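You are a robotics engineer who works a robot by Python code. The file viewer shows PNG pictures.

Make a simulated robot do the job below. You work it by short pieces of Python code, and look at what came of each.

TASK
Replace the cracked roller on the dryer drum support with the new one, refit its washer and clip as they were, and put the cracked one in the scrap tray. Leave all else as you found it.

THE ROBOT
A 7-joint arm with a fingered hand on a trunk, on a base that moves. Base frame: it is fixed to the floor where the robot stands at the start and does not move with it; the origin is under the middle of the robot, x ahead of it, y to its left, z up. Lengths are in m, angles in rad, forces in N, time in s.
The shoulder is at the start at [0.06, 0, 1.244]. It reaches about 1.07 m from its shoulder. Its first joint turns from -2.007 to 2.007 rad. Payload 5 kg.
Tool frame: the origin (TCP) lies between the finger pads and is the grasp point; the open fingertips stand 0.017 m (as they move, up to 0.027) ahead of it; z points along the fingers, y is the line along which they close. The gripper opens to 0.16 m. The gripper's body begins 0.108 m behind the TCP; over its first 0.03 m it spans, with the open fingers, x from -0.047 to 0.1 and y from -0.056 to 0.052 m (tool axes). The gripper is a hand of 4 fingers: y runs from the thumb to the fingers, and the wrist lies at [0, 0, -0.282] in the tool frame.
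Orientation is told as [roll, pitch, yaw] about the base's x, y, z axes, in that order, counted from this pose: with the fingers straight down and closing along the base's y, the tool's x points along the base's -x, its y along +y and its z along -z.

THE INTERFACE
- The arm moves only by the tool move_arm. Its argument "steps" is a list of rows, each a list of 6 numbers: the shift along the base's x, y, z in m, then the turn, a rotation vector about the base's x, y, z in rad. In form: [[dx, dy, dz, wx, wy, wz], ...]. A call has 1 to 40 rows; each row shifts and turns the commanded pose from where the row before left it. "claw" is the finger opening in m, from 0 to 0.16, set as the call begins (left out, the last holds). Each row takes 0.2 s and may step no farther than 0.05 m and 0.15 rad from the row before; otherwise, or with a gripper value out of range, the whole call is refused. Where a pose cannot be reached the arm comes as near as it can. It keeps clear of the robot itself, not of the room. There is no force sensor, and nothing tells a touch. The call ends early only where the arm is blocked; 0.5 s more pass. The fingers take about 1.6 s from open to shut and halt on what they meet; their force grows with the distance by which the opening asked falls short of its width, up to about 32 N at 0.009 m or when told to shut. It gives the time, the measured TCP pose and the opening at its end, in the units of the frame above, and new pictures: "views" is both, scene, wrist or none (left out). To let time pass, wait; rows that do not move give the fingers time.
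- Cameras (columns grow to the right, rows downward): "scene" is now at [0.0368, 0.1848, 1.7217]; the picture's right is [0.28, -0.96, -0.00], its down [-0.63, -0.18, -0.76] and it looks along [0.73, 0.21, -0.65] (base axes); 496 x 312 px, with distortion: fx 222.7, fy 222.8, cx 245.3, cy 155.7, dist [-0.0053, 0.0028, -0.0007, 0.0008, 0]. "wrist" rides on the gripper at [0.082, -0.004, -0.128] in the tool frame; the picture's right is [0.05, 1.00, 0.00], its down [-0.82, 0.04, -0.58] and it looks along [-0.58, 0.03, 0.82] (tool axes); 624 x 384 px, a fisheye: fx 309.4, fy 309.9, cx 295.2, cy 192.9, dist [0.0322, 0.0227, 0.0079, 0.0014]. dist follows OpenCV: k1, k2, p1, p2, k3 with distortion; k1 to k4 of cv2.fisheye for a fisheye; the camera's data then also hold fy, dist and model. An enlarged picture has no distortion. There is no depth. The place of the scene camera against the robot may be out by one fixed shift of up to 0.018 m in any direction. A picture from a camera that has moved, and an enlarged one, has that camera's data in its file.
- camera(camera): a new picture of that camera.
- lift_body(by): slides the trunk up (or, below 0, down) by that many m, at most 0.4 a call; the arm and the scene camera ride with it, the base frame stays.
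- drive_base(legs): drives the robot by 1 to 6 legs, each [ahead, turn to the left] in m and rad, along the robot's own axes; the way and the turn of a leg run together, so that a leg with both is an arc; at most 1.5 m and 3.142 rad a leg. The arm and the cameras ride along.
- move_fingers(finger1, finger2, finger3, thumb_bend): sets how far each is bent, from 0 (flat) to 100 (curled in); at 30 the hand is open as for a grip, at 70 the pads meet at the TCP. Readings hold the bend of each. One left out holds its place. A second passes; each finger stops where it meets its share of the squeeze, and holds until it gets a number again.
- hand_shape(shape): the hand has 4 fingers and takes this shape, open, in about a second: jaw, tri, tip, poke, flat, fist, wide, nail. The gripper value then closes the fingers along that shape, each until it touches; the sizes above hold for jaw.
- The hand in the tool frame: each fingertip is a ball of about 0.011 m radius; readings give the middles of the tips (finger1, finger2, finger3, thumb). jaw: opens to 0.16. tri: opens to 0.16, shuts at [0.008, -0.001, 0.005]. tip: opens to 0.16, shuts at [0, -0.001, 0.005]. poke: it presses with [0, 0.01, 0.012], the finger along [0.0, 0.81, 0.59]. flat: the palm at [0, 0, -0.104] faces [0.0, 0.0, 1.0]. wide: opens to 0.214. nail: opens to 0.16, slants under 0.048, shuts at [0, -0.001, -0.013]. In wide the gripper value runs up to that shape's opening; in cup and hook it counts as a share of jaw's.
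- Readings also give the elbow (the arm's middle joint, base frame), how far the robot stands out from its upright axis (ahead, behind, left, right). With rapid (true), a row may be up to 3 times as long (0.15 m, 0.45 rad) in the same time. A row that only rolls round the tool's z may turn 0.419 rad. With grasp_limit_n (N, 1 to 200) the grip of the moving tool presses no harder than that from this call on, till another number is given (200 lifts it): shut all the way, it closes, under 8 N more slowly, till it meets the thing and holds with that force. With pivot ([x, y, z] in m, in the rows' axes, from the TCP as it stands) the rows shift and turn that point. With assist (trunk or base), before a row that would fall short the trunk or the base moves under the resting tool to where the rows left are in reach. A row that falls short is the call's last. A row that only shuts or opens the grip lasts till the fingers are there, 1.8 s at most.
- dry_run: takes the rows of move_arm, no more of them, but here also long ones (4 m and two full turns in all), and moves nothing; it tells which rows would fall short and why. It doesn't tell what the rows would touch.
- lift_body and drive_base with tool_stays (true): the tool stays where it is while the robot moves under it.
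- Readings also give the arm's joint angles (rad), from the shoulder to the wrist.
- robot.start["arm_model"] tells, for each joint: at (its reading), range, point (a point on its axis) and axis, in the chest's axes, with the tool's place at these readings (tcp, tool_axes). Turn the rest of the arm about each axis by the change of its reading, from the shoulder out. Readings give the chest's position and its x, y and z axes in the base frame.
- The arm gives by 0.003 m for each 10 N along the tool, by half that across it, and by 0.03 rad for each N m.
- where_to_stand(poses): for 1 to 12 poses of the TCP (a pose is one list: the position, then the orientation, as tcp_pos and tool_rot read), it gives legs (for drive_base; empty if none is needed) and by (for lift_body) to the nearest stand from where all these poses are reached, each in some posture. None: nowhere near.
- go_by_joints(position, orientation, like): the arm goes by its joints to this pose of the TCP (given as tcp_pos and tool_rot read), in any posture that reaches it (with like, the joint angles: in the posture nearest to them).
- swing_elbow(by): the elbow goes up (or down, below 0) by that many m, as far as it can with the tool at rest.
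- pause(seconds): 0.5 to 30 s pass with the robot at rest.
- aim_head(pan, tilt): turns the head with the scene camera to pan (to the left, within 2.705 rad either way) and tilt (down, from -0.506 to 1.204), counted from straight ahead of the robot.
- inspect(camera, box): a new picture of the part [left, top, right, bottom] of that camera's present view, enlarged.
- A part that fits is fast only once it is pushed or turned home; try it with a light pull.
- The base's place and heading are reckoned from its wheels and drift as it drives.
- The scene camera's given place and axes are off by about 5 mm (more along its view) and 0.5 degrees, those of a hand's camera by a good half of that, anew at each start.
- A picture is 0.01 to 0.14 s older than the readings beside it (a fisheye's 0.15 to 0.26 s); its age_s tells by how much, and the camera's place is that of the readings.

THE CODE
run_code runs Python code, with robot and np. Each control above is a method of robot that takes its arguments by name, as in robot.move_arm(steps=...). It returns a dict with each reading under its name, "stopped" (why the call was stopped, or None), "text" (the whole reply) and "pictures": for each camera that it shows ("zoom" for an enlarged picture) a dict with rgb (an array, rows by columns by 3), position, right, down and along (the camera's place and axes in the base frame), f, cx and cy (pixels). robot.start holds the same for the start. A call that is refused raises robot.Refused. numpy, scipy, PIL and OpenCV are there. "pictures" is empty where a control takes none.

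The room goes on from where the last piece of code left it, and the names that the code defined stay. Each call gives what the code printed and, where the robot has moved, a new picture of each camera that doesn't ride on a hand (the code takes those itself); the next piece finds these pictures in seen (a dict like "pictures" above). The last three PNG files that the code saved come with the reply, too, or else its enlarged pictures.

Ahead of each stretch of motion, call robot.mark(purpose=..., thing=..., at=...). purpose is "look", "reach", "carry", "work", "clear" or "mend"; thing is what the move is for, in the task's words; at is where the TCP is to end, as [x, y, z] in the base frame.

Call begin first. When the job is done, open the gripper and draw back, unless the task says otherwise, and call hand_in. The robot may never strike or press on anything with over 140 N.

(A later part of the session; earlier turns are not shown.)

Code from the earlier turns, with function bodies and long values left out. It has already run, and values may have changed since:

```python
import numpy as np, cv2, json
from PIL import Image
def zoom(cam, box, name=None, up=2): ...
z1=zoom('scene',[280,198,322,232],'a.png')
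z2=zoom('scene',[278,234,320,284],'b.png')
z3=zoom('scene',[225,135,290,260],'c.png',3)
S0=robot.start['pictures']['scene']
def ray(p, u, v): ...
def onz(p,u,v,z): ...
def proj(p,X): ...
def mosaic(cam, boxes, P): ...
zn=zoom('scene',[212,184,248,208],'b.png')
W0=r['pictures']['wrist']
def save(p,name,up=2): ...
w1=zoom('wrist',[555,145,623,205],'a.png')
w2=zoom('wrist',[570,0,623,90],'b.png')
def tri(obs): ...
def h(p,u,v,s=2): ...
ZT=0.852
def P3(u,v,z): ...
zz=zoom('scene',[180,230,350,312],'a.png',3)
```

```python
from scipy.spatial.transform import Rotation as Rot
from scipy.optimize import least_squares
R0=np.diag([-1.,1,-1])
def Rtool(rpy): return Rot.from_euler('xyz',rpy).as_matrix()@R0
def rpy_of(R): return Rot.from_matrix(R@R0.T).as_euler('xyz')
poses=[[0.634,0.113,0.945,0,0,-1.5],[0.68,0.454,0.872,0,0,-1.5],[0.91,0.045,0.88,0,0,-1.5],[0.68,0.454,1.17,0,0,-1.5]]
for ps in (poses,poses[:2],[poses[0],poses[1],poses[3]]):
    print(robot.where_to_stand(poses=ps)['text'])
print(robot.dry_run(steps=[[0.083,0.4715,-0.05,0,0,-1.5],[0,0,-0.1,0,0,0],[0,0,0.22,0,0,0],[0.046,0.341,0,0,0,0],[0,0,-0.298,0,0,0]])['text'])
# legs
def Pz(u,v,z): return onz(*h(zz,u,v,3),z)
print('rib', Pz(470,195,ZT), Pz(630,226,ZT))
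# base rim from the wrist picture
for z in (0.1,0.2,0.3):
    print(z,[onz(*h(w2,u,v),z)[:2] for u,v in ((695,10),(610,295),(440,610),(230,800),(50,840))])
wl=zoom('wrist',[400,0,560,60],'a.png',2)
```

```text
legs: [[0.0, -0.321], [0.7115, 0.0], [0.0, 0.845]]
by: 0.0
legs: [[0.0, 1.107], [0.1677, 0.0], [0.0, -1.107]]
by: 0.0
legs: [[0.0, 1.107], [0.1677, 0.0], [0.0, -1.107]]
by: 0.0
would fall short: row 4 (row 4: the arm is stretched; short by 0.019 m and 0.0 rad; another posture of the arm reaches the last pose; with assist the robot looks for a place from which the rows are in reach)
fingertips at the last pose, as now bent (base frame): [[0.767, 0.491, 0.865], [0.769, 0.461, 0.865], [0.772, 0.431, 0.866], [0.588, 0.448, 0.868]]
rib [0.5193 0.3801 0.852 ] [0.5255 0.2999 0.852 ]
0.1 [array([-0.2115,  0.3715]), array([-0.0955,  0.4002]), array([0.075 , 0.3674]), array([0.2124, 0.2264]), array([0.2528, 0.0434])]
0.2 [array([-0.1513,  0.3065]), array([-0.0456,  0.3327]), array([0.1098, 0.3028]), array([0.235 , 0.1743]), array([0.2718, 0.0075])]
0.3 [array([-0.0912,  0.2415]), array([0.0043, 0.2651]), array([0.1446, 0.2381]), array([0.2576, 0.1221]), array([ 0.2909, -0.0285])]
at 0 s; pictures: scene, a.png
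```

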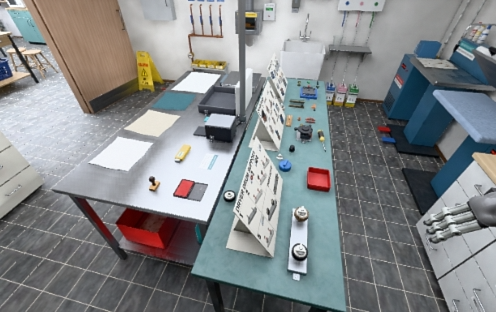

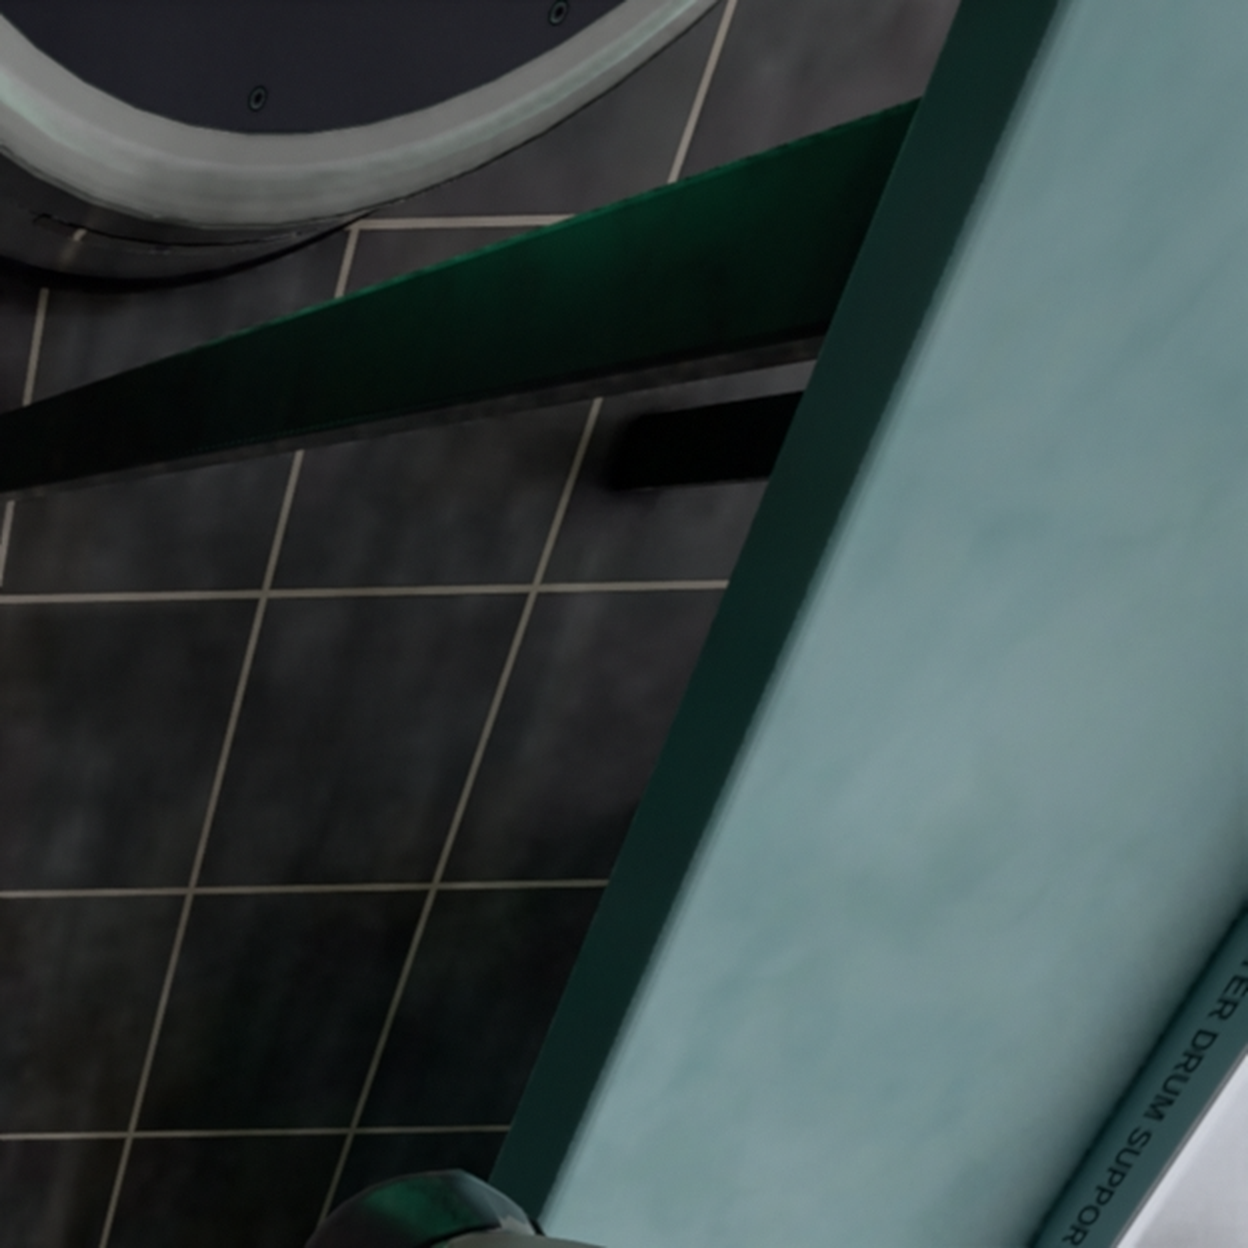

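```python
print('left leg foot',onz(*h(wl,628,415),0),onz(*h(wl,622,488),0))
# right leg: vertical lines seen by both cameras -> intersect the horizontal bearings
def bearing(p,u,v):
    d=ray(p,u,v); return np.array(p['position'])[:2], d[:2]/np.linalg.norm(d[:2])
def isect(a,b):
    t=np.linalg.solve(np.stack([a[1],-b[1]],1),b[0]-a[0]); return a[0]+t[0]*a[1]
for wu in ((920,98),(828,325),(818,358)):
    print([isect(bearing(*h(wl,*wu)),bearing(*h(zz,*su,3))) for su in ((1143,875),(1290,905))])
print('left leg bearings', [ (bearing(*h(zz,*su,3))) for su in ((225,635),(343,662))])
for su in ((225,635),(343,662)):
    print(isect(bearing(*h(wl,628,415)),bearing(*h(zz,*su,3))))
AM=robot.start['arm_model']
Q0=np.array(AM['at']); PT=np.array(AM['point']); AX=np.array(AM['axis']); RG=np.array(AM['range'])
def fk(q):
    R=np.eye(3); t=np.zeros(3); pts=[]
    for i in range(7):
        pts.append(R@PT[i]+t)
        Ri=Rot.from_rotvec(AX[i]/np.linalg.norm(AX[i])*(q[i]-Q0[i])).as_matrix()
        t=R@(PT[i]-Ri@PT[i])+t; R=R@Ri
    return R@np.array(AM['tcp'])+t, R@np.array(AM['tool_axes']).T, np.array(pts)
def ik(p,R,q0,chest=np.array([0,0,1.2428]),hd=0):
    C=Rot.from_euler('z',hd).as_matrix()
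    def f(q):
        x,Rq,_=fk(q); return np.r_[(C@x+chest-p)*10,Rot.from_matrix(C@Rq@R.T).as_rotvec()*3,(q-q0)*0.01]
    s=least_squares(f,np.clip(q0,RG[:,0]+.01,RG[:,1]-.01),bounds=(RG[:,0],RG[:,1]))
    x,Rq,pts=fk(s.x); return s.x,np.linalg.norm(C@x+chest-p),pts@C.T+chest
for ch,hd in ((np.array([0.075,0.15,1.2428]),0),(np.array([0.07,0.17,1.2428]),0.0)):
    q=Q0.copy()
    for nm,p,rpy in (('mid',[0.6,-0.05,1.1],[0,0,-0.7]),('shaft',[0.634,0.113,0.945],[0,0,-1.5]),('over',[0.68,0.40,1.17],[0,0,-1.5]),('new',[0.68,0.454,0.872],[0,0,-1.5]),('tray',[0.91,0.045,0.88],[0,-0.2,-1.5]),('tray',[0.91,0.045,0.88],[0,-0.2,0])):
        q,e,pts=ik(np.array(p),Rtool(rpy),q,ch,hd); print(nm,q.round(2),round(e,4),'elbow',pts[3],'wrist',pts[5])
```

```text
left leg foot [0.3305 0.4001 0.    ] [0.3679 0.4158 0.    ]
[array([0.3345, 0.034 ]), array([ 0.3575, -0.0344])]
[array([0.3882, 0.0068]), array([ 0.404 , -0.0661])]
[array([0.396 , 0.0028]), array([ 0.4105, -0.0706])]
left leg bearings [(array([0.0368, 0.1848]), array([0.7549, 0.6559])), (array([0.0368, 0.1848]), array([0.8328, 0.5536]))]
[0.3243 0.4346]
[0.3337 0.3822]
mid [ 0.87  0.41  0.56  1.88 -0.56  1.09 -1.35] 0.0 elbow [0.2693 0.0235 1.5851] wrist [ 0.6    -0.0499  1.3817]
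shaft [ 0.26  0.63  0.23  1.96 -0.42  0.68 -0.12] 0.0 elbow [0.3863 0.0915 1.5338] wrist [0.634  0.1131 1.2267]
over [-0.2   0.52  0.33  1.46 -0.58  1.41  0.08] 0.0 elbow [0.353  0.2064 1.5599] wrist [0.68   0.4001 1.4517]
new [-0.33  0.99  0.26  1.47 -0.55  0.84  0.44] 0.0 elbow [0.4565 0.2723 1.4242] wrist [0.68   0.4541 1.1537]
tray [ 0.08  1.45  0.09  0.46 -0.72  1.44 -0.45] 0.0 elbow [0.5226 0.1209 1.2496] wrist [0.906  0.1009 1.1561]
tray [ 0.37  1.27  0.5   0.94 -0.84  0.99 -1.73] 0.0 elbow [0.4965 0.0321 1.3239] wrist [0.854  0.0451 1.1561]
mid [ 0.88  0.43  0.55  1.83 -0.57  1.11 -1.39] 0.0 elbow [0.2686 0.034  1.5798] wrist [ 0.6    -0.0499  1.3817]
shaft [ 0.3   0.64  0.23  1.94 -0.42  0.69 -0.17] 0.0 elbow [0.3821 0.1015 1.5309] wrist [0.634  0.1131 1.2267]
over [-0.16  0.51  0.34  1.47 -0.58  1.41  0.05] 0.0 elbow [0.3473 0.2177 1.5618] wrist [0.68   0.4001 1.4517]
new [-0.3   0.98  0.26  1.5  -0.54  0.83  0.41] 0.0 elbow [0.4538 0.2808 1.4275] wrist [0.68   0.4541 1.1537]
tray [ 0.1   1.55  0.07  0.26 -0.74  1.55 -0.56] 0.0002 elbow [0.5159 0.1348 1.2111] wrist [0.9057 0.1009 1.1561]
tray [ 0.38  1.3   0.5   0.88 -0.83  1.02 -1.78] 0.0 elbow [0.4918 0.0469 1.3141] wrist [0.854  0.0451 1.1561]
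at 0 s; pictures: none, as the robot has not moved
```

```python
def circ(c,r,z=None,n=90,Rm=None):
    a=np.linspace(0,2*np.pi,n); P=np.stack([r*np.cos(a),r*np.sin(a),0*a],1)
    if Rm is not None: P=P@Rm.T
    c=np.array(c,float) if z is None else np.array([c[0],c[1],z])
    return P+c
def overlay(p,curves,name,up=2,pts=()):
    im=cv2.resize(p['rgb'],None,fx=up,fy=up,interpolation=cv2.INTER_CUBIC).copy()
    cols=[(255,0,0),(0,255,0),(0,128,255),(255,255,0),(255,0,255),(0,255,255)]
    for i,c in enumerate(curves):
        uv=(proj(p,c)+.5)*up-.5
        cv2.polylines(im,[np.round(uv*16).astype(np.int32)],False,cols[i%6],1,cv2.LINE_AA,4)
    for X in pts:
        uv=(proj(p,X)[0]+.5)*up-.5; cv2.drawMarker(im,(int(round(uv[0])),int(round(uv[1]))),(255,0,0),cv2.MARKER_CROSS,14,1)
    Image.fromarray(im).save(name)
def fit_circ_axis(p,uvs,axy,s=2):
    # circle about a vertical axis: find z and r
    def f(x):
        return [np.linalg.norm(onz(*h(p,u,v,s),x[0])[:2]-axy)-x[1] for u,v in uvs]
    r=least_squares(f,[0.92,0.02],x_scale=0.01); return r.x, np.abs(r.fun).max()
A=onz(*h(w1,765,749),0.9458); print(A); axy=A[:2]
print('roller top outer',fit_circ_axis(w1,[(346,770),(420,832),(405,652),(625,510),(730,486),(830,503),(855,545),(500,575),(360,805)],axy))
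print('roller bottom outer',fit_circ_axis(w1,[(214,690),(220,648),(262,580),(465,443),(562,418),(350,503)],axy))
print('tyre inner top',fit_circ_axis(w1,[(402,745),(440,660),(620,547),(720,528),(797,570),(470,799)],axy))
print('washer top',fit_circ_axis(w1,[(511,765),(550,805),(545,695),(590,662),(680,612),(760,596),(828,625)],axy))
print('washer bottom',fit_circ_axis(w1,[(490,755),(520,685),(600,627),(680,595),(740,582)],axy))
print('hub base',fit_circ_axis(w1,[(466,705),(490,660),(560,610),(640,580)],axy))
print('clip hole',fit_circ_axis(w1,[(686,765),(700,742),(740,715),(790,701),(816,715),(715,787)],axy))
print('shaft top',fit_circ_axis(w1,[(716,770),(740,740),(790,722),(814,738),(780,772),(735,783)],axy))
for nm,t,b in (('tipA',(634,855),(571,818)),('tipB',(922,675),(862,643)),('notch',(662,695),(598,662))):
    for zt in (0.9445,):
        X=onz(*h(w1,*t),zt); d=ray(*h(w1,*b)); o=w1['position']; tt=((X-o)[:2]@d[:2])/(d[:2]@d[:2]); print(nm,X-A,'bottom z',(o+tt*d)[2])
out=[(634,855),(657,852),(922,692),(922,675),(832,680),(815,674),(770,678),(700,676),(662,695),(660,745),(646,768),(650,795)]
for u,v in out:
    X=onz(*h(w1,u,v),0.9445)-A; print((u,v),X[:2]*1000,round(np.hypot(*X[:2])*1000,1),round(np.degrees(np.arctan2(X[1],X[0])),1))
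print('plate top',onz(*h(w1,262,777),0.872), 'nut', [onz(*h(w1,u,v),0.872)-A for u,v in ((178,570),(178,510))])
```

```text
[0.6308 0.1097 0.9458]
roller top outer (array([0.924 , 0.0294]), np.float64(0.0004695974504716066))
roller bottom outer (array([0.9025, 0.0292]), np.float64(0.00023701420207500323))
tyre inner top (array([0.924 , 0.0229]), np.float64(0.00049350262554302))
washer top (array([0.9337, 0.0177]), np.float64(0.0006671999301385394))
washer bottom (array([0.9302, 0.0173]), np.float64(0.0007230575639142443))
hub base (array([0.923 , 0.0142]), np.float64(0.0004428716915661976))
clip hole (array([0.9442, 0.0071]), np.float64(0.00030593889862326733))
shaft top (array([0.9462, 0.0053]), np.float64(0.0006055322340619554))
tipA [ 0.0189 -0.0013 -0.0013] bottom z 0.9356997532534532
tipB [-0.0118  0.0133 -0.0013] bottom z 0.9369346054977324
notch [-0.0069 -0.0191 -0.0013] bottom z 0.9361477360403355
(634, 855) [18.9095 -1.3206] 19.0 -4.0
(657, 852) [18.2397  1.5097] 18.3 4.7
(922, 692) [-9.1918 15.6566] 18.2 120.4
(922, 675) [-11.7705  13.2967] 17.8 131.5
(832, 680) [-10.3897   1.8562] 10.6 169.9
(815, 674) [-11.1797  -1.2418] 11.2 -173.7
(770, 678) [-10.2624  -6.7673] 12.3 -146.6
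(700, 676) [-10.0798 -16.4587] 19.3 -121.5
(662, 695) [ -6.9216 -19.1176] 20.3 -109.9
(660, 745) [  0.856  -12.7998] 12.8 -86.2
(646, 768) [  4.5999 -11.6408] 12.5 -68.4
(650, 795) [ 8.9103 -7.4172] 11.6 -39.8
plate top [0.6831 0.1499 0.872 ] nut [array([ 0.0135, -0.0031, -0.0738]), array([ 0.0028, -0.0109, -0.0738])]
at 0 s; pictures: none, as the robot has not moved
```

```python
f1=zoom('scene',[415,195,495,250],'a.png',3)
f2=zoom('wrist',[70,130,170,230],'b.png',1)
f3=zoom('wrist',[420,100,540,230],'c.png',2)
```

```text
at 0 s; pictures: a.png, b.png, c.png
```

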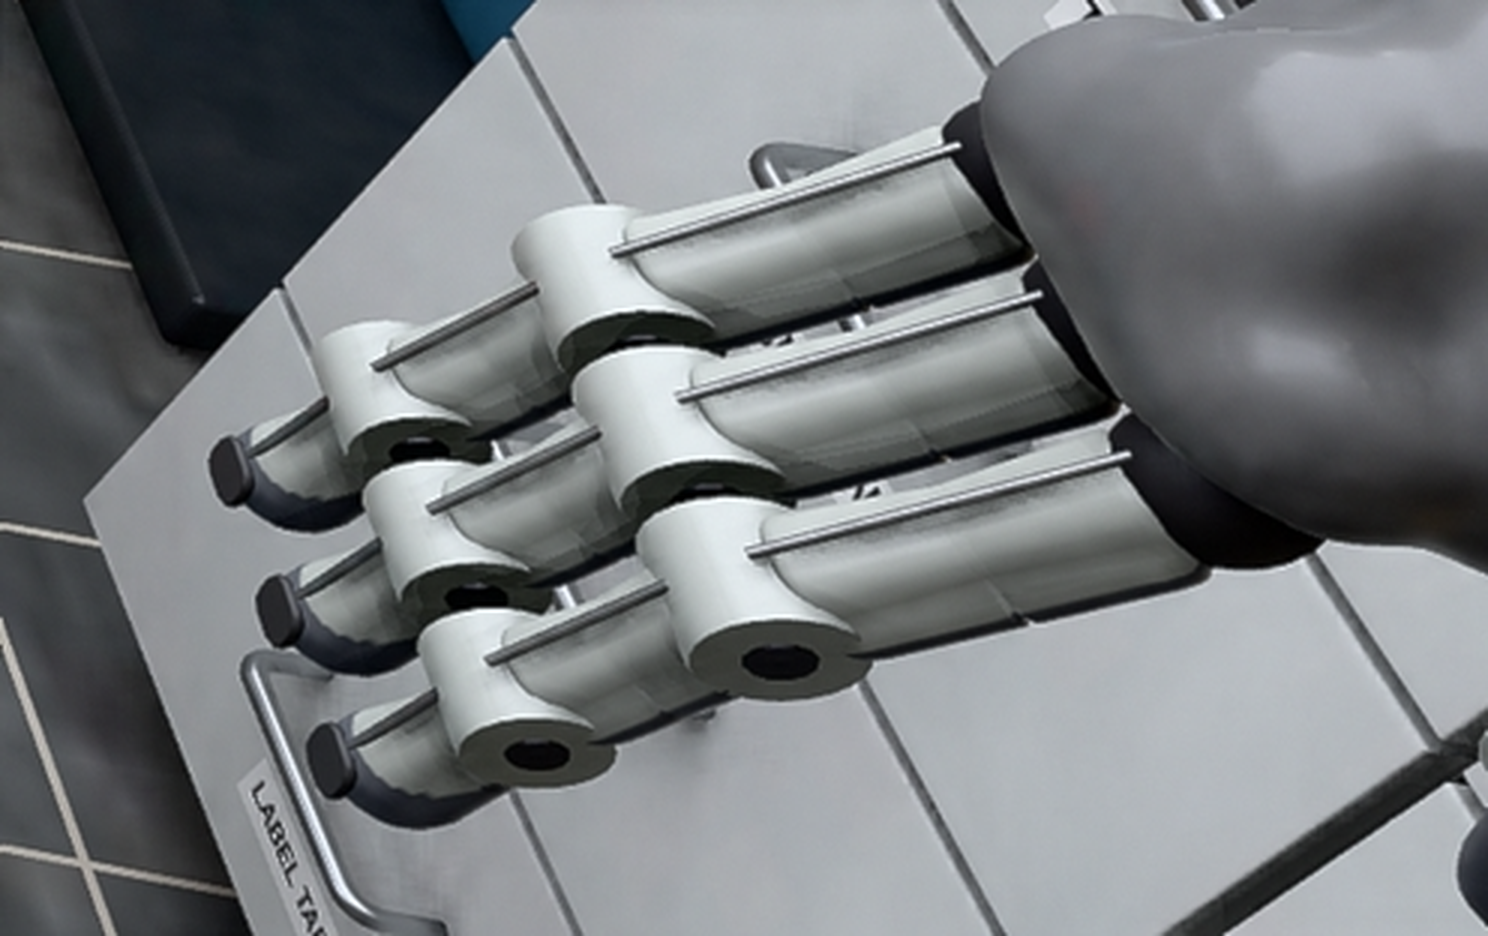

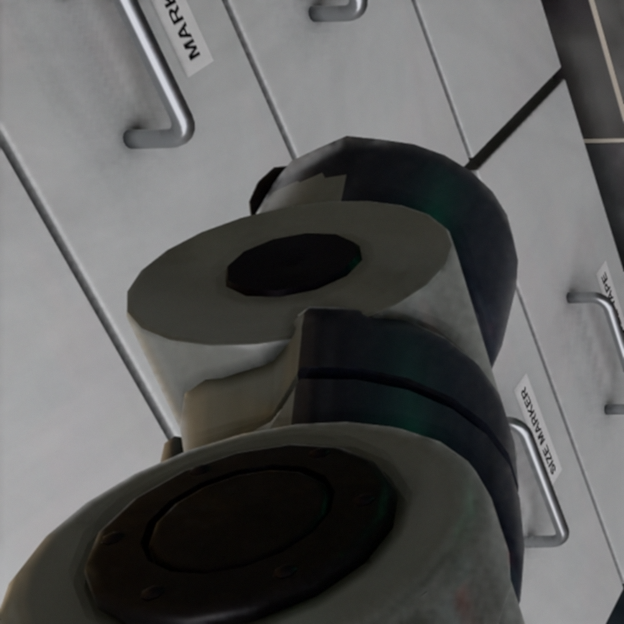

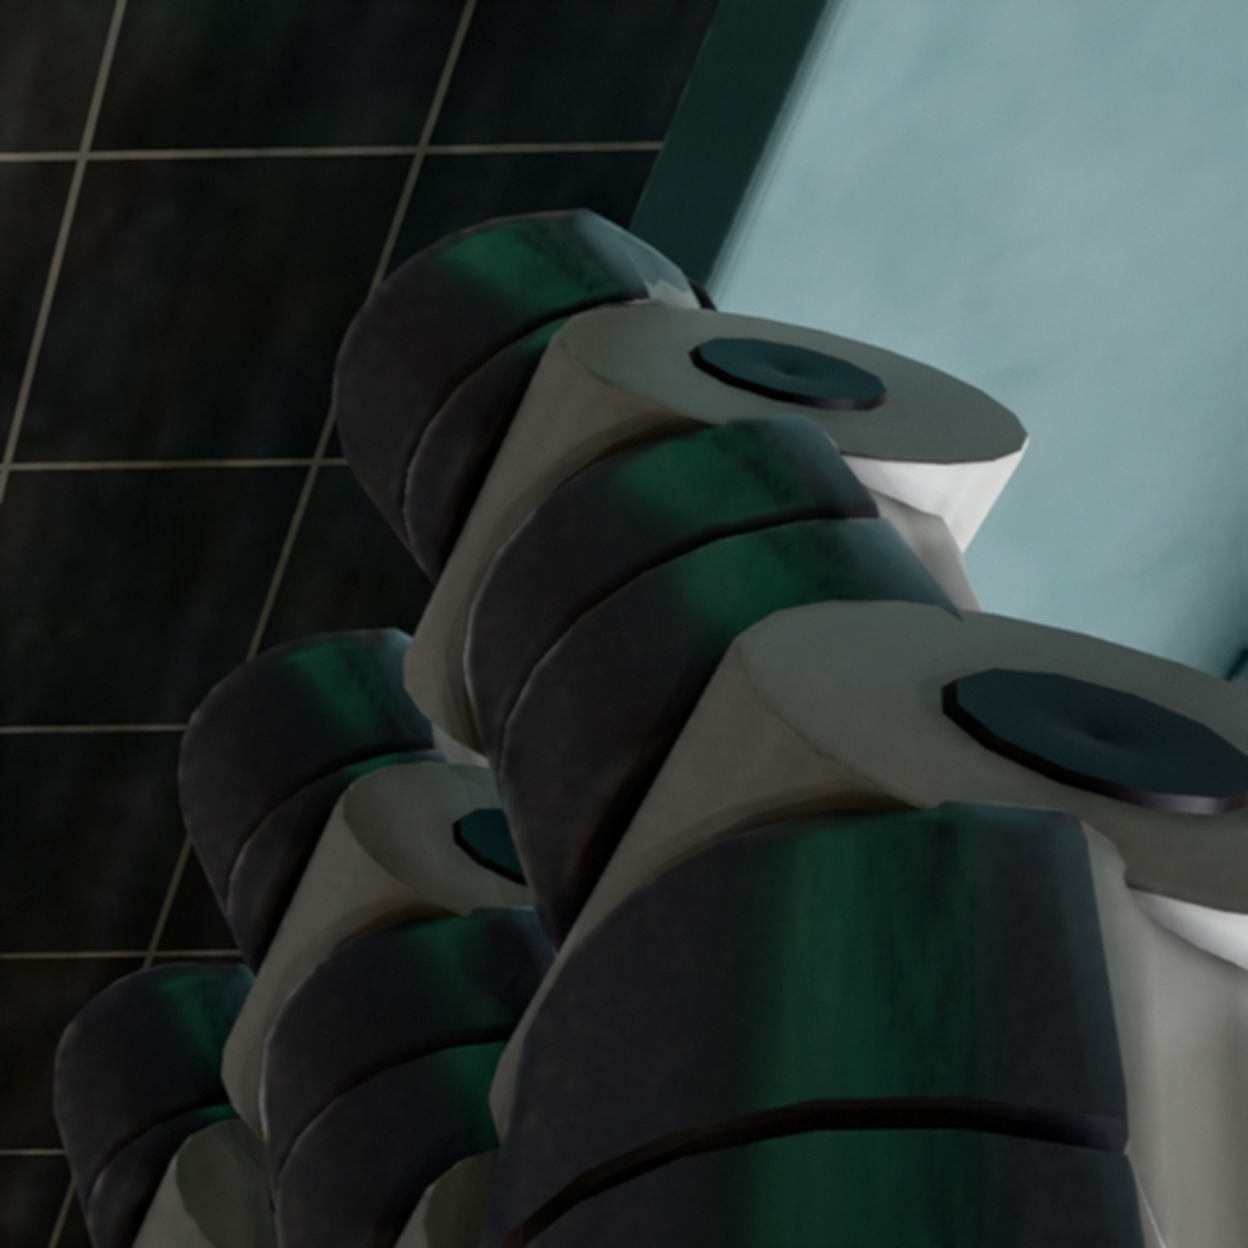

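```python
CMD={'p':np.array([0.5506,-0.3581,1.0998]),'R':Rtool([0,0,0])}
LAST={}
def rows_to(wps,vmax=0.04,wmax=0.13,ease=True,blend=0.0,nmin=1):
    """wps: list of (pos, R or None). smooth path through the waypoints"""
    P=[CMD['p'].copy()];Rs=[CMD['R'].copy()]
    for p,R in wps: P.append(np.array(p,float)); Rs.append(Rs[-1] if R is None else R)
    pts=[P[0]];rv=[np.zeros(3)]
    RV=[Rot.from_matrix(R@Rs[0].T).as_rotvec() for R in Rs]
    X=[np.r_[p,r] for p,r in zip(P,RV)]
    path=[X[0]]
    for i in range(1,len(X)):
        if i<len(X)-1 and blend>0:
            la=np.linalg.norm((X[i]-X[i-1])[:3]); lb=np.linalg.norm((X[i+1]-X[i])[:3])
            a=X[i]+(X[i-1]-X[i])*min(0.5,blend/max(la,1e-6)); b=X[i]+(X[i+1]-X[i])*min(0.5,blend/max(lb,1e-6))
            for t in np.linspace(0,1,12): path.append((1-t)**2*a+2*t*(1-t)*X[i]+t*t*b)
        else: path.append(X[i])
    path=np.array(path); d=np.diff(path,axis=0)
    c=np.maximum(np.linalg.norm(d[:,:3],axis=1)/vmax,np.linalg.norm(d[:,3:],axis=1)/wmax); s=np.r_[0,np.cumsum(c)]
    n=max(nmin,int(np.ceil(s[-1]+(1.4 if ease else 0)-1e-9)))
    w=np.ones(n)
    if ease and n>=3:
        w[0]=w[-1]=0.5
        if n>=6: w[0]=w[-1]=0.45; w[1]=w[-2]=0.85
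    u=np.r_[0,np.cumsum(w)]/w.sum()*s[-1]
    Y=np.stack([np.interp(u,s,path[:,k]) for k in range(6)],1)
    rows=[]
    for a,b in zip(Y[:-1],Y[1:]):
        rows.append([float(x) for x in np.r_[b[:3]-a[:3],(Rot.from_rotvec(b[3:])*Rot.from_rotvec(a[3:]).inv()).as_rotvec()]])
    return rows
def show(r):
    LAST.update(r)
    print('t',r['t'],'tcp',r['tcp_pos'],'rot',r['tool_rot'],'w',r['gripper_width'],'stopped',r['stopped'],'| cmd',CMD['p'],rpy_of(CMD['R']))
    print('   tips',r['fingertips'],'q',r['joint angles'],'elbow',r['elbow'])
def run(rows,**kw):
    r=robot.move_arm(steps=rows,**kw)
    for x in rows:
        CMD['p']=CMD['p']+np.array(x[:3]); CMD['R']=Rot.from_rotvec(x[3:]).as_matrix()@CMD['R']
    show(r)
    if r['stopped']: print(r['text'])
    return r
def go(wps,vmax=0.04,wmax=0.13,ease=True,blend=0.0,nmin=1,**kw):
    return run(rows_to(wps,vmax,wmax,ease,blend,nmin),**kw)
def Ry(yaw): return Rtool([0,0,yaw])
YC=np.radians(-90+3.7)
rows=rows_to([([0.635,0.11,1.05],Ry(YC))])
print(len(rows),robot.dry_run(steps=rows)['text'])
robot.mark(purpose='reach',thing='clip of the cracked roller',at=[0.635,0.11,1.05])
show(robot.hand_shape(shape='tip'))
r=run(rows,claw=0.056)
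W1=robot.camera(camera='wrist')['pictures']['wrist']; save(W1,'a.png')
print({k:v for k,v in W1.items() if k!='rgb'})
```

```text
14 every row is in reach
fingertips at the last pose, as now bent (base frame): [[0.723, 0.146, 1.043], [0.725, 0.116, 1.043], [0.727, 0.086, 1.043], [0.543, 0.105, 1.046]]
t 0.9 tcp [0.5509, -0.3585, 1.1] rot [0.0, 0.0, -0.001] w 0.1599 stopped None | cmd [ 0.5506 -0.3581  1.0998] [0. 0. 0.]
   tips [[0.0296, 0.1241, -0.0143], [0.0, 0.0905, 0.0074], [-0.0302, 0.1243, -0.0134], [-0.0002, -0.0932, 0.0034]] q [1.044, 0.663, 0.604, 1.506, -0.764, 1.295, -2.286] elbow [0.212, -0.2171, 1.528]
t 4.2 tcp [0.6352, 0.1103, 1.0502] rot [-0.002, 0.003, -1.507] w 0.0551 stopped None | cmd [0.635 0.11  1.05 ] [ 0.      0.     -1.5062]
   tips [[0.0295, 0.1231, -0.013], [-0.0004, 0.0381, 0.0054], [-0.0294, 0.1231, -0.0133], [0.0005, -0.0411, 0.0038]] q [0.096, 0.63, 0.389, 1.63, -0.576, 1.098, 0.031] elbow [0.3169, -0.0096, 1.5352]
{'position': array([0.6271, 0.1914, 1.1797]), 'right': array([ 0.9933,  0.1148, -0.0005]), 'down': array([ 0.0941, -0.8119,  0.5762]), 'along': array([ 0.0656, -0.5724, -0.8173]), 'f': 309.4, 'cx': 295.2, 'cy': 192.9, 'fy': 309.9, 'dist': array([0.0322, 0.0227, 0.0079, 0.0014]), 'model': 'fisheye', 'age_s': 0.203}
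at 4 s; pictures: scene, a.png
```

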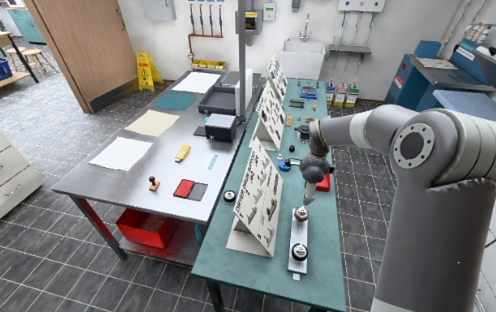

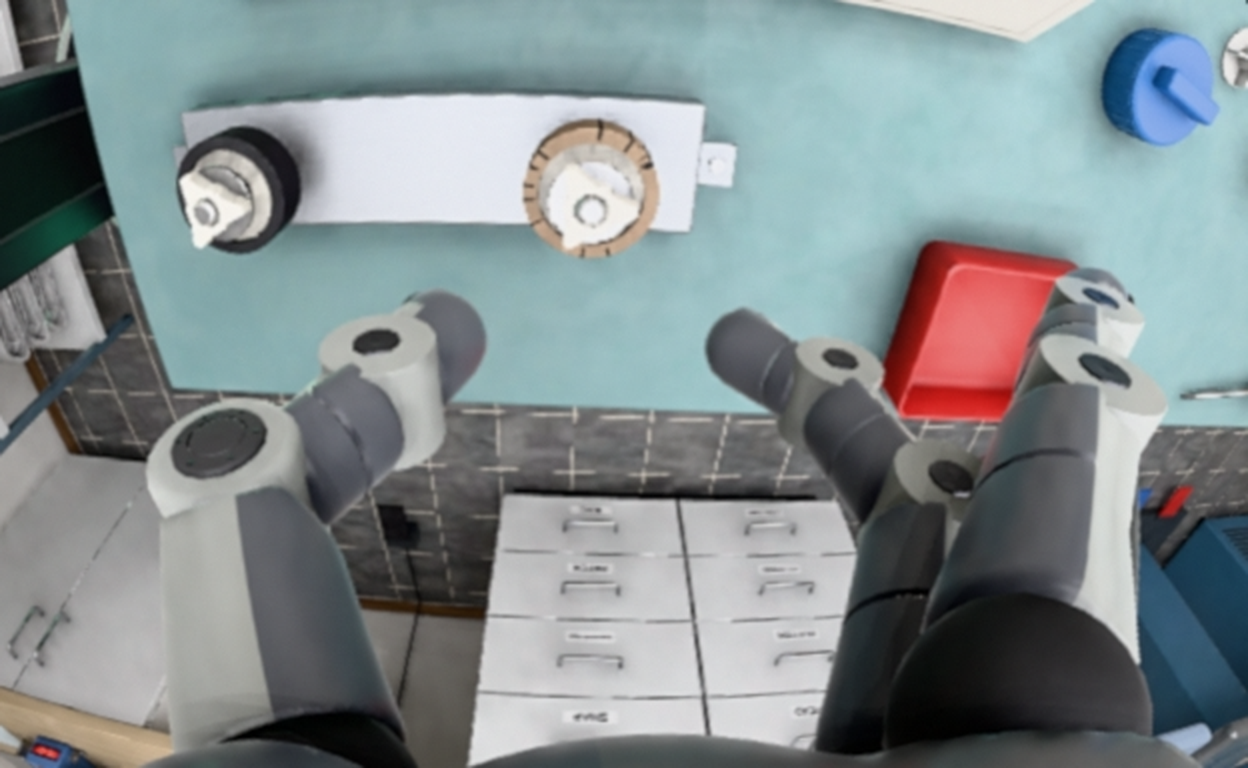

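```python
w3=zoom('wrist',[250,50,342,142],'a.png',2)
w4=zoom('wrist',[320,40,384,120],'b.png',2)
w5=zoom('wrist',[75,45,165,135],'c.png',2)
```

```text
at 4 s; pictures: a.png, b.png, c.png
```

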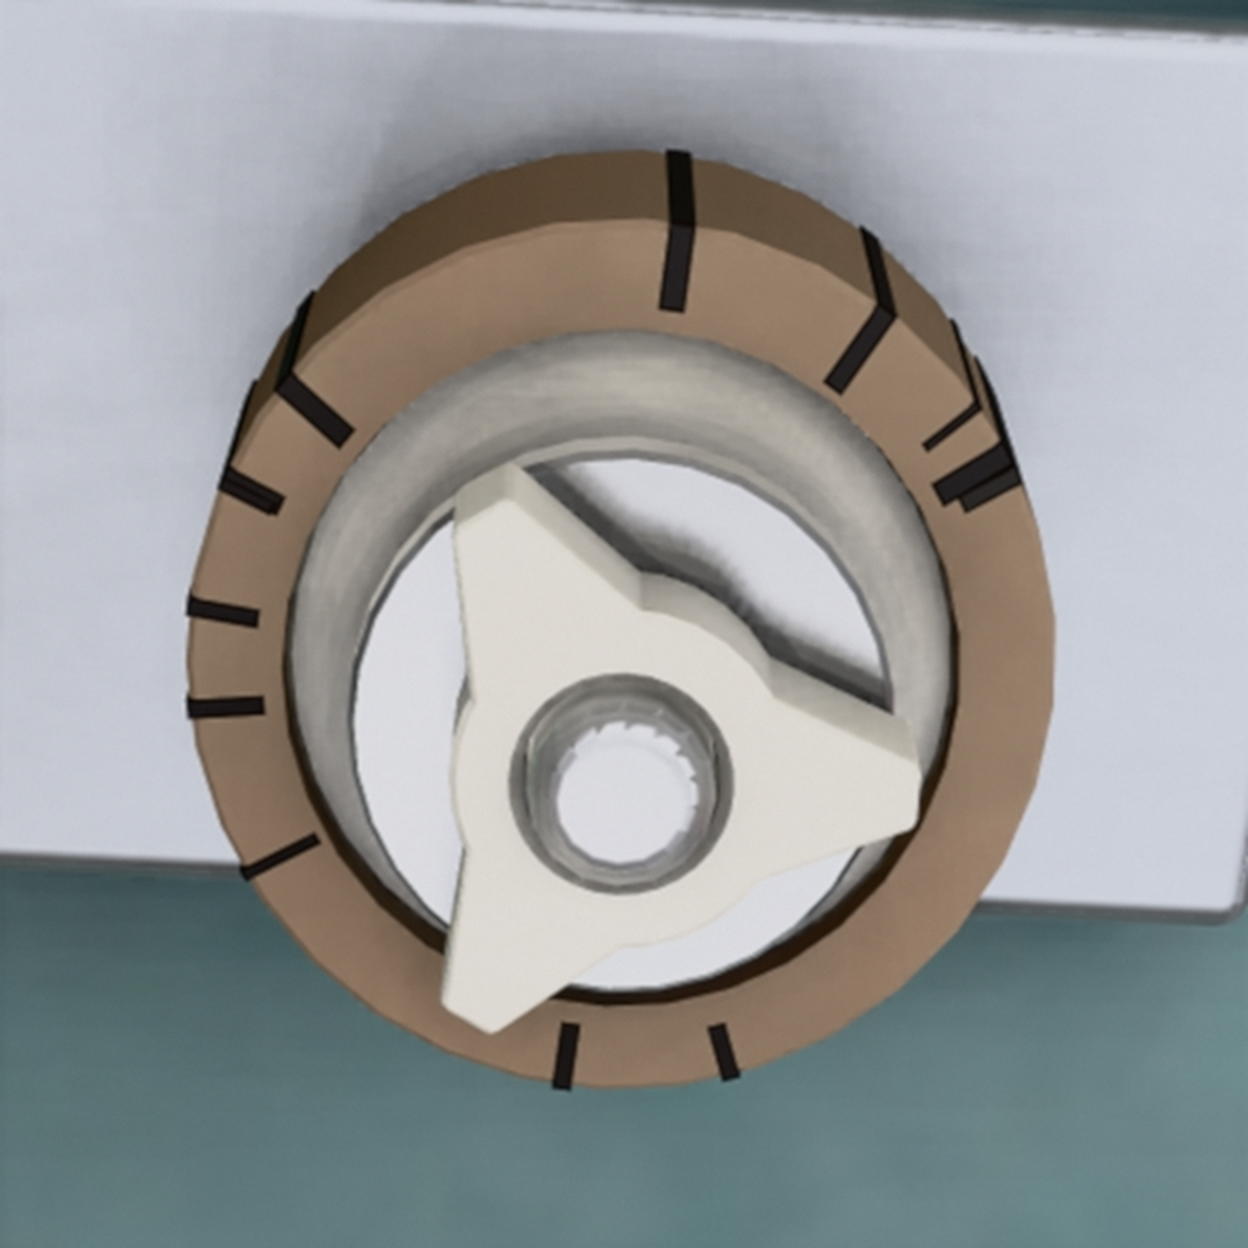

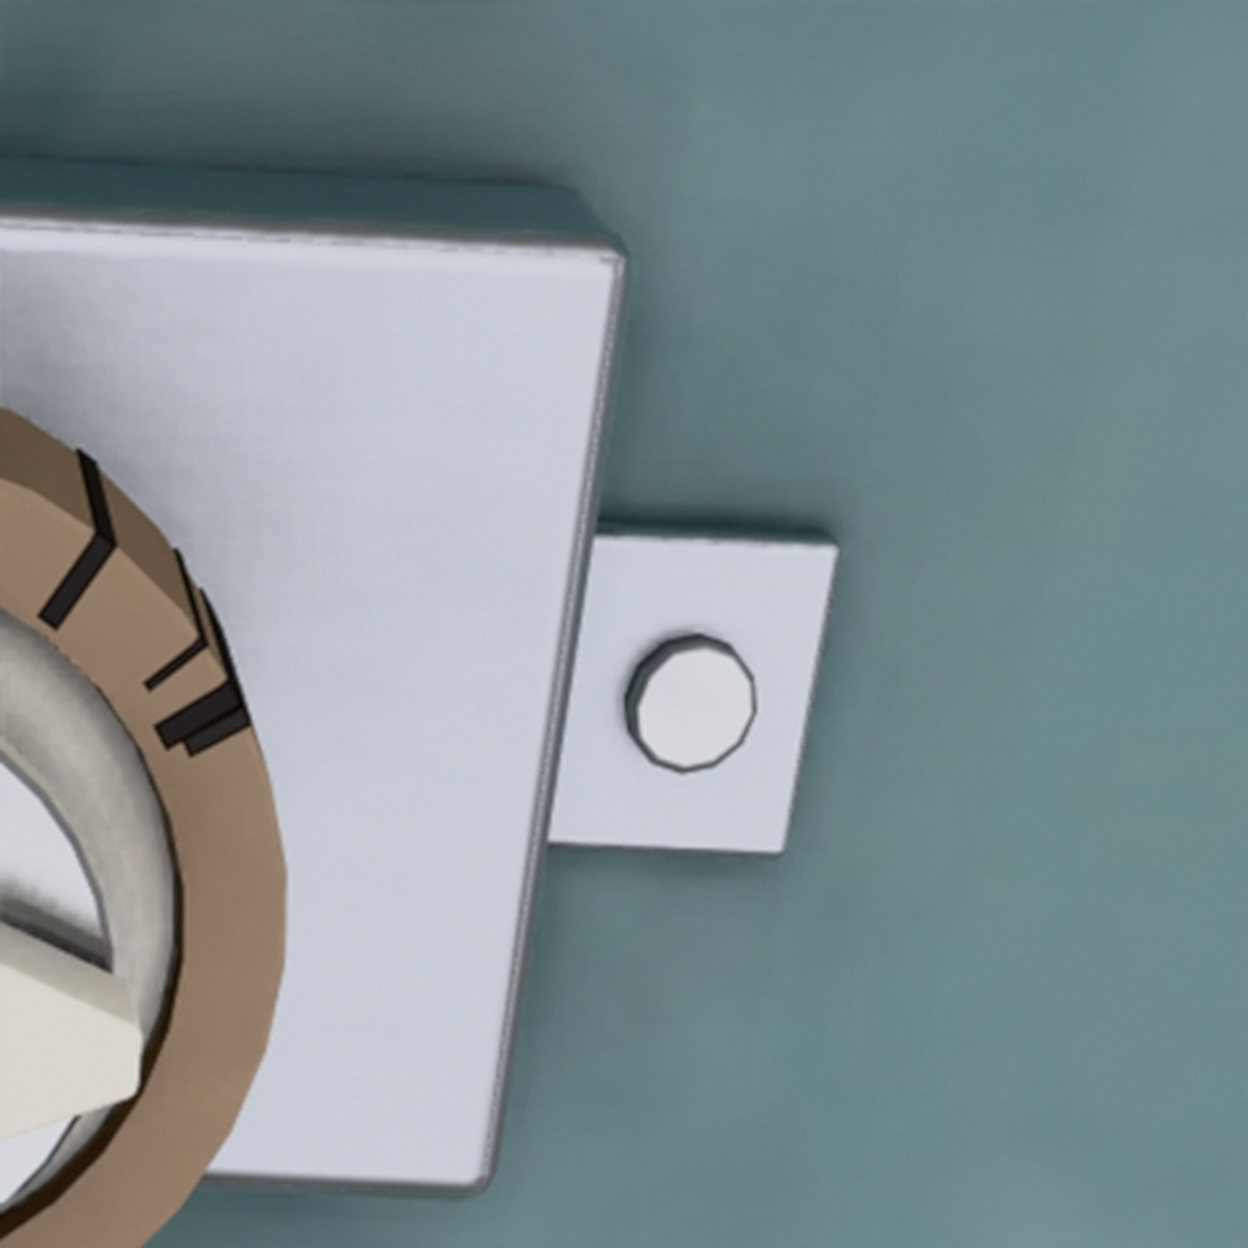

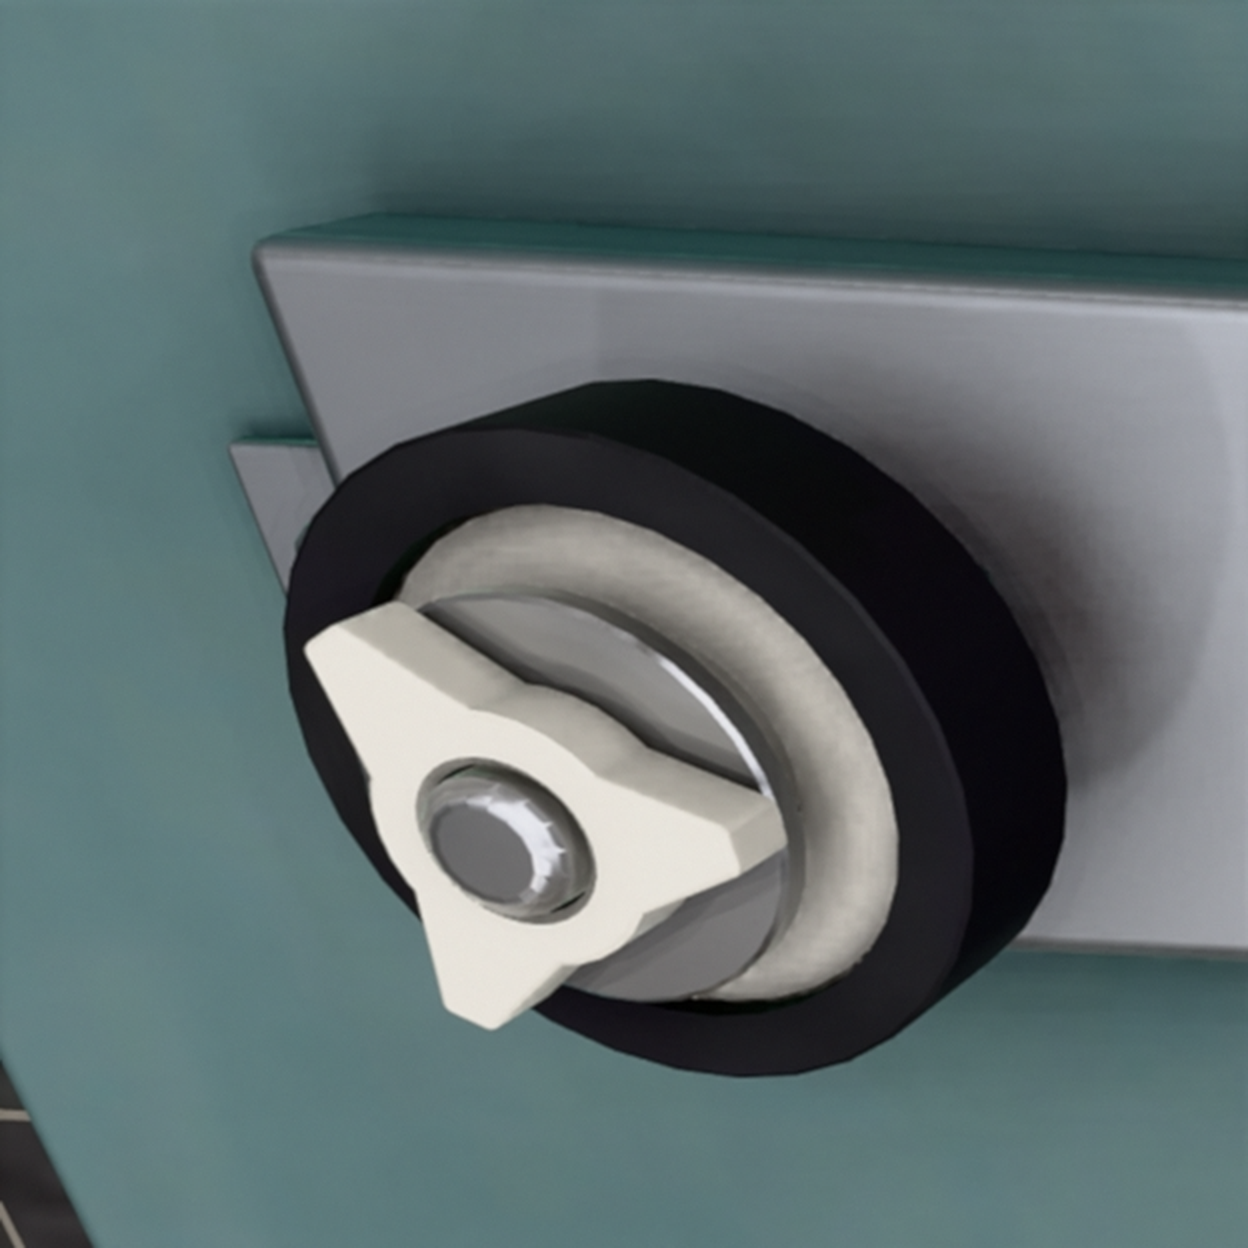

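```python
pairs={'shaft':((769,752),(627,793)),
'tipA1':((634,854),(915,822)),'tipA2':((657,852),(920,776)),
'tipB1':((922,692),(510,503)),'tipB2':((922,675),(457,532)),
'tipC1':((700,677),(444,1003)),'tipC2':((662,695),(490,1033)),
'crack1in':((390,719),(717,1025)),'crack1out':((358,725),(732,1078)),
'crack2in':((438,657),(571,1024)),'crack2out':((404,656),(561,1088)),
'crack3in':((622,543),(317,838)),'crack3out':((626,512),(243,875)),
'crack4in':((707,519),(263,705)),'crack5in':((752,515),(258,619)),'crack7in':((806,552),(347,438)),'crack7out':((851,526),(283,382))}
for k,(a,b) in pairs.items(): print(k,*tri([h(w1,*a),h(w3,*b)]))
print('good shaft',*tri([h(w2,1072,1117),h(w5,484,853)]))
print('plate nl',*tri([h(w2,1012,934),h(w5,257,252)]))
print('tab nl',*tri([h(w2,946,859),h(w5,230,447)]))
print('shaft scene+w3',*tri([h(z1,524,211),h(w3,627,793)]))
def camintool(p,r):
    Rt=Rtool(r['tool_rot']); return Rt.T@(p['position']-np.array(r['tcp_pos'])), Rt.T@np.stack([p['right'],p['down'],p['along']],1)
print(camintool(W0,robot.start)); print(camintool(W1,LAST))
```

```text
shaft [0.6344 0.1112 0.9454] [0.0029, 0.0029]
tipA1 [0.6532 0.1107 0.9431] [0.0026, 0.0026]
tipA2 [0.6529 0.1137 0.9431] [0.0028, 0.0028]
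tipB1 [0.6253 0.1274 0.943 ] [0.0029, 0.0029]
tipB2 [0.6225 0.1252 0.9429] [0.0026, 0.0026]
tipC1 [0.6243 0.0951 0.9432] [0.0027, 0.0027]
tipC2 [0.6276 0.0931 0.9427] [0.0027, 0.0027]
crack1in [0.644  0.0876 0.9235] [0.0025, 0.0025]
crack1out [0.6455 0.0837 0.9234] [0.0027, 0.0027]
crack2in [0.6336 0.0864 0.9234] [0.0026, 0.0026]
crack2out [0.6335 0.0814 0.9234] [0.0025, 0.0025]
crack3in [0.6145 0.0978 0.9232] [0.0027, 0.0027]
crack3out [0.6096 0.0945 0.9232] [0.0026, 0.0026]
crack4in [0.6102 0.1066 0.9232] [0.0027, 0.0027]
crack5in [0.6094 0.1124 0.9231] [0.0028, 0.0028]
crack7in [0.6145 0.1248 0.9231] [0.0027, 0.0027]
crack7out [0.6102 0.1278 0.923 ] [0.0026, 0.0026]
good shaft [0.4627 0.0981 0.9439] [0.0022, 0.0022]
plate nl [0.4077 0.129  0.8702] [0.0022, 0.0022]
tab nl [0.3861 0.1052 0.8529] [0.0021, 0.0021]
shaft scene+w3 [0.6367 0.1124 0.9483] [0.001, 0.001]
(array([ 0.0827, -0.0046, -0.1301]), array([[ 0.0525, -0.8151, -0.5771],
       [ 0.9986,  0.0427,  0.0304],
       [-0.0001, -0.5779,  0.8161]]))
(array([ 0.0818, -0.0032, -0.1292]), array([[ 0.0512, -0.8145, -0.5779],
       [ 0.9986,  0.041 ,  0.0306],
       [-0.0013, -0.5787,  0.8155]]))
at 4 s; pictures: none, as the robot has not moved
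```

```python
R_W1=dict(LAST)
robot.mark(purpose='reach',thing='stand from which support, new roller and scrap tray are in reach',at=[0.635,0.11,1.05])
r=robot.drive_base(legs=[[0,1.27],[0.185,0],[0,-1.1]],tool_stays=True)
print(r['text']); show(r)
W2=robot.camera(camera='wrist')['pictures']['wrist']; save(W2,'a.png')
```

```text
t: 28.1
tcp_pos: [0.6284, 0.1162, 1.0501]
tool_rot: [-0.004, -0.001, -1.5]
gripper_width: 0.0552
shape: tip
bend: [2.0, 56.0, 2.0, 56.0]
fingertips: [[0.0295, 0.1231, -0.013], [-0.0004, 0.0381, 0.0054], [-0.0294, 0.1231, -0.0133], [0.0005, -0.0411, 0.0038]]
joint angles: [0.609, 0.501, 0.337, 1.831, -0.476, 0.988, -0.309]
elbow: [0.309, 0.1145, 1.5655]
trunk travel left (down, up): [-0.852, 0.138]
robot x, y, heading: [0.042, 0.183, 0.193]
stands out: [0.702, 0.302, 0.345, 0.345]
chest position: [0.0447, 0.1818, 1.243]
chest axes: [[0.9812, 0.1932, -0.0001], [-0.1932, 0.9812, 0.0001], [0.0001, 0.0, 1.0]]
head pan, tilt: [0.286, 0.712]
t 28.1 tcp [0.6284, 0.1162, 1.0501] rot [-0.004, -0.001, -1.5] w 0.0552 stopped None | cmd [0.635 0.11  1.05 ] [ 0.      0.     -1.5062]
   tips [[0.0295, 0.1231, -0.013], [-0.0004, 0.0381, 0.0054], [-0.0294, 0.1231, -0.0133], [0.0005, -0.0411, 0.0038]] q [0.609, 0.501, 0.337, 1.831, -0.476, 0.988, -0.309] elbow [0.309, 0.1145, 1.5655]
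at 28 s; pictures: scene, a.png
```

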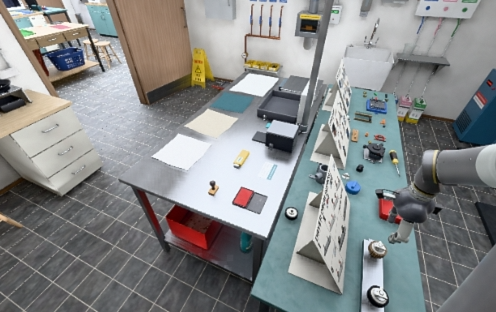

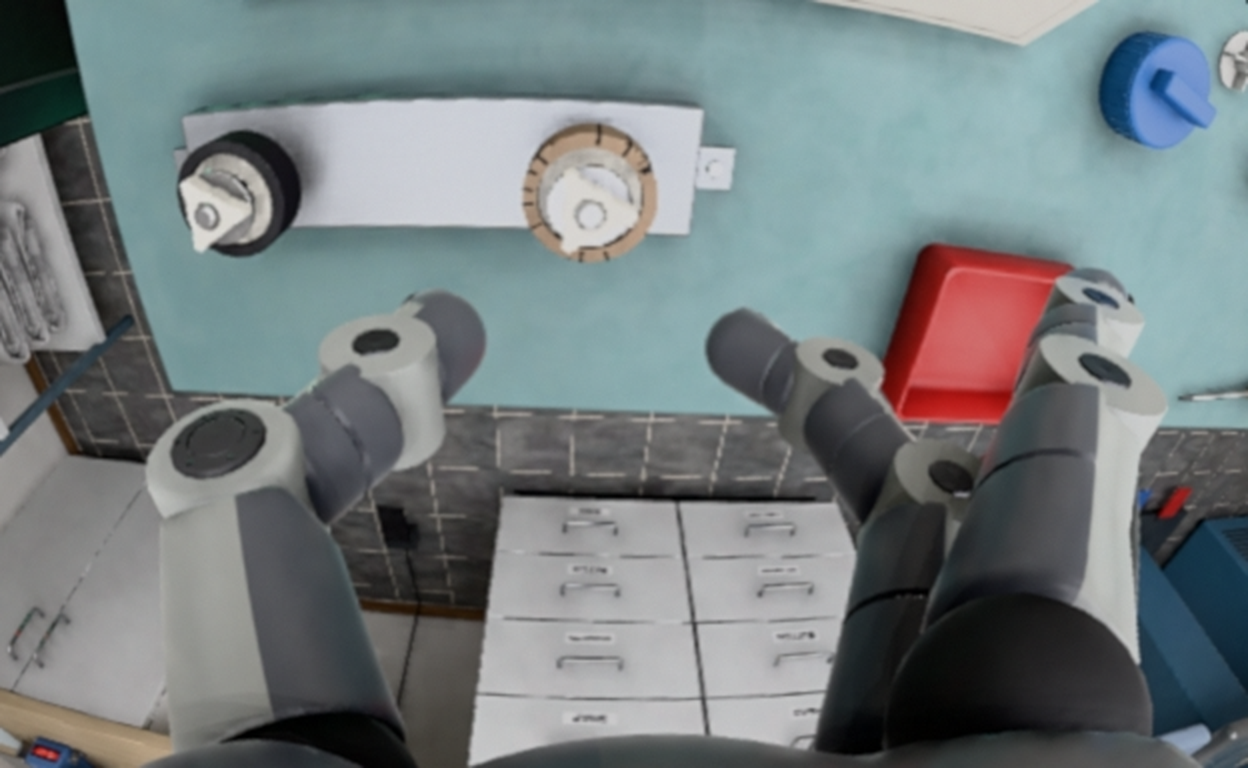

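```python
R_W2=dict(LAST)
CMD['p']=np.array(LAST['tcp_pos']); CMD['R']=Rtool(LAST['tool_rot'])
def sphere_outline(p,c,r):
    o=np.array(p['position']); d=c-o; L=np.linalg.norm(d); d=d/L
    a=np.cross(d,[0,0,1.]); a/=np.linalg.norm(a); b=np.cross(d,a)
    t=np.linspace(0,2*np.pi,90); rr=r*np.sqrt(1-(r/L)**2); cc=c-d*r*r/L
    return cc+rr*(np.outer(np.cos(t),a)+np.outer(np.sin(t),b))
def tipw(r,i): return np.array(r['tcp_pos'])+Rtool(r['tool_rot'])@np.array(r['fingertips'][i])
t1=zoom('wrist',[185,135,260,210]); t2=zoom('wrist',[340,140,415,215])
overlay(t1,[sphere_outline(t1,tipw(LAST,3),0.013)],'a.png',2)
overlay(t2,[sphere_outline(t2,tipw(LAST,1),0.011)],'b.png',2)
w6=zoom('wrist',[250,50,342,142],'c.png',2)
print(camintool(W2,LAST))
```

```text
(array([ 0.0807, -0.004 , -0.1292]), array([[ 0.053 , -0.8163, -0.5753],
       [ 0.9986,  0.0412,  0.0335],
       [-0.0036, -0.5763,  0.8172]]))
at 28 s; pictures: a.png, b.png, c.png
```

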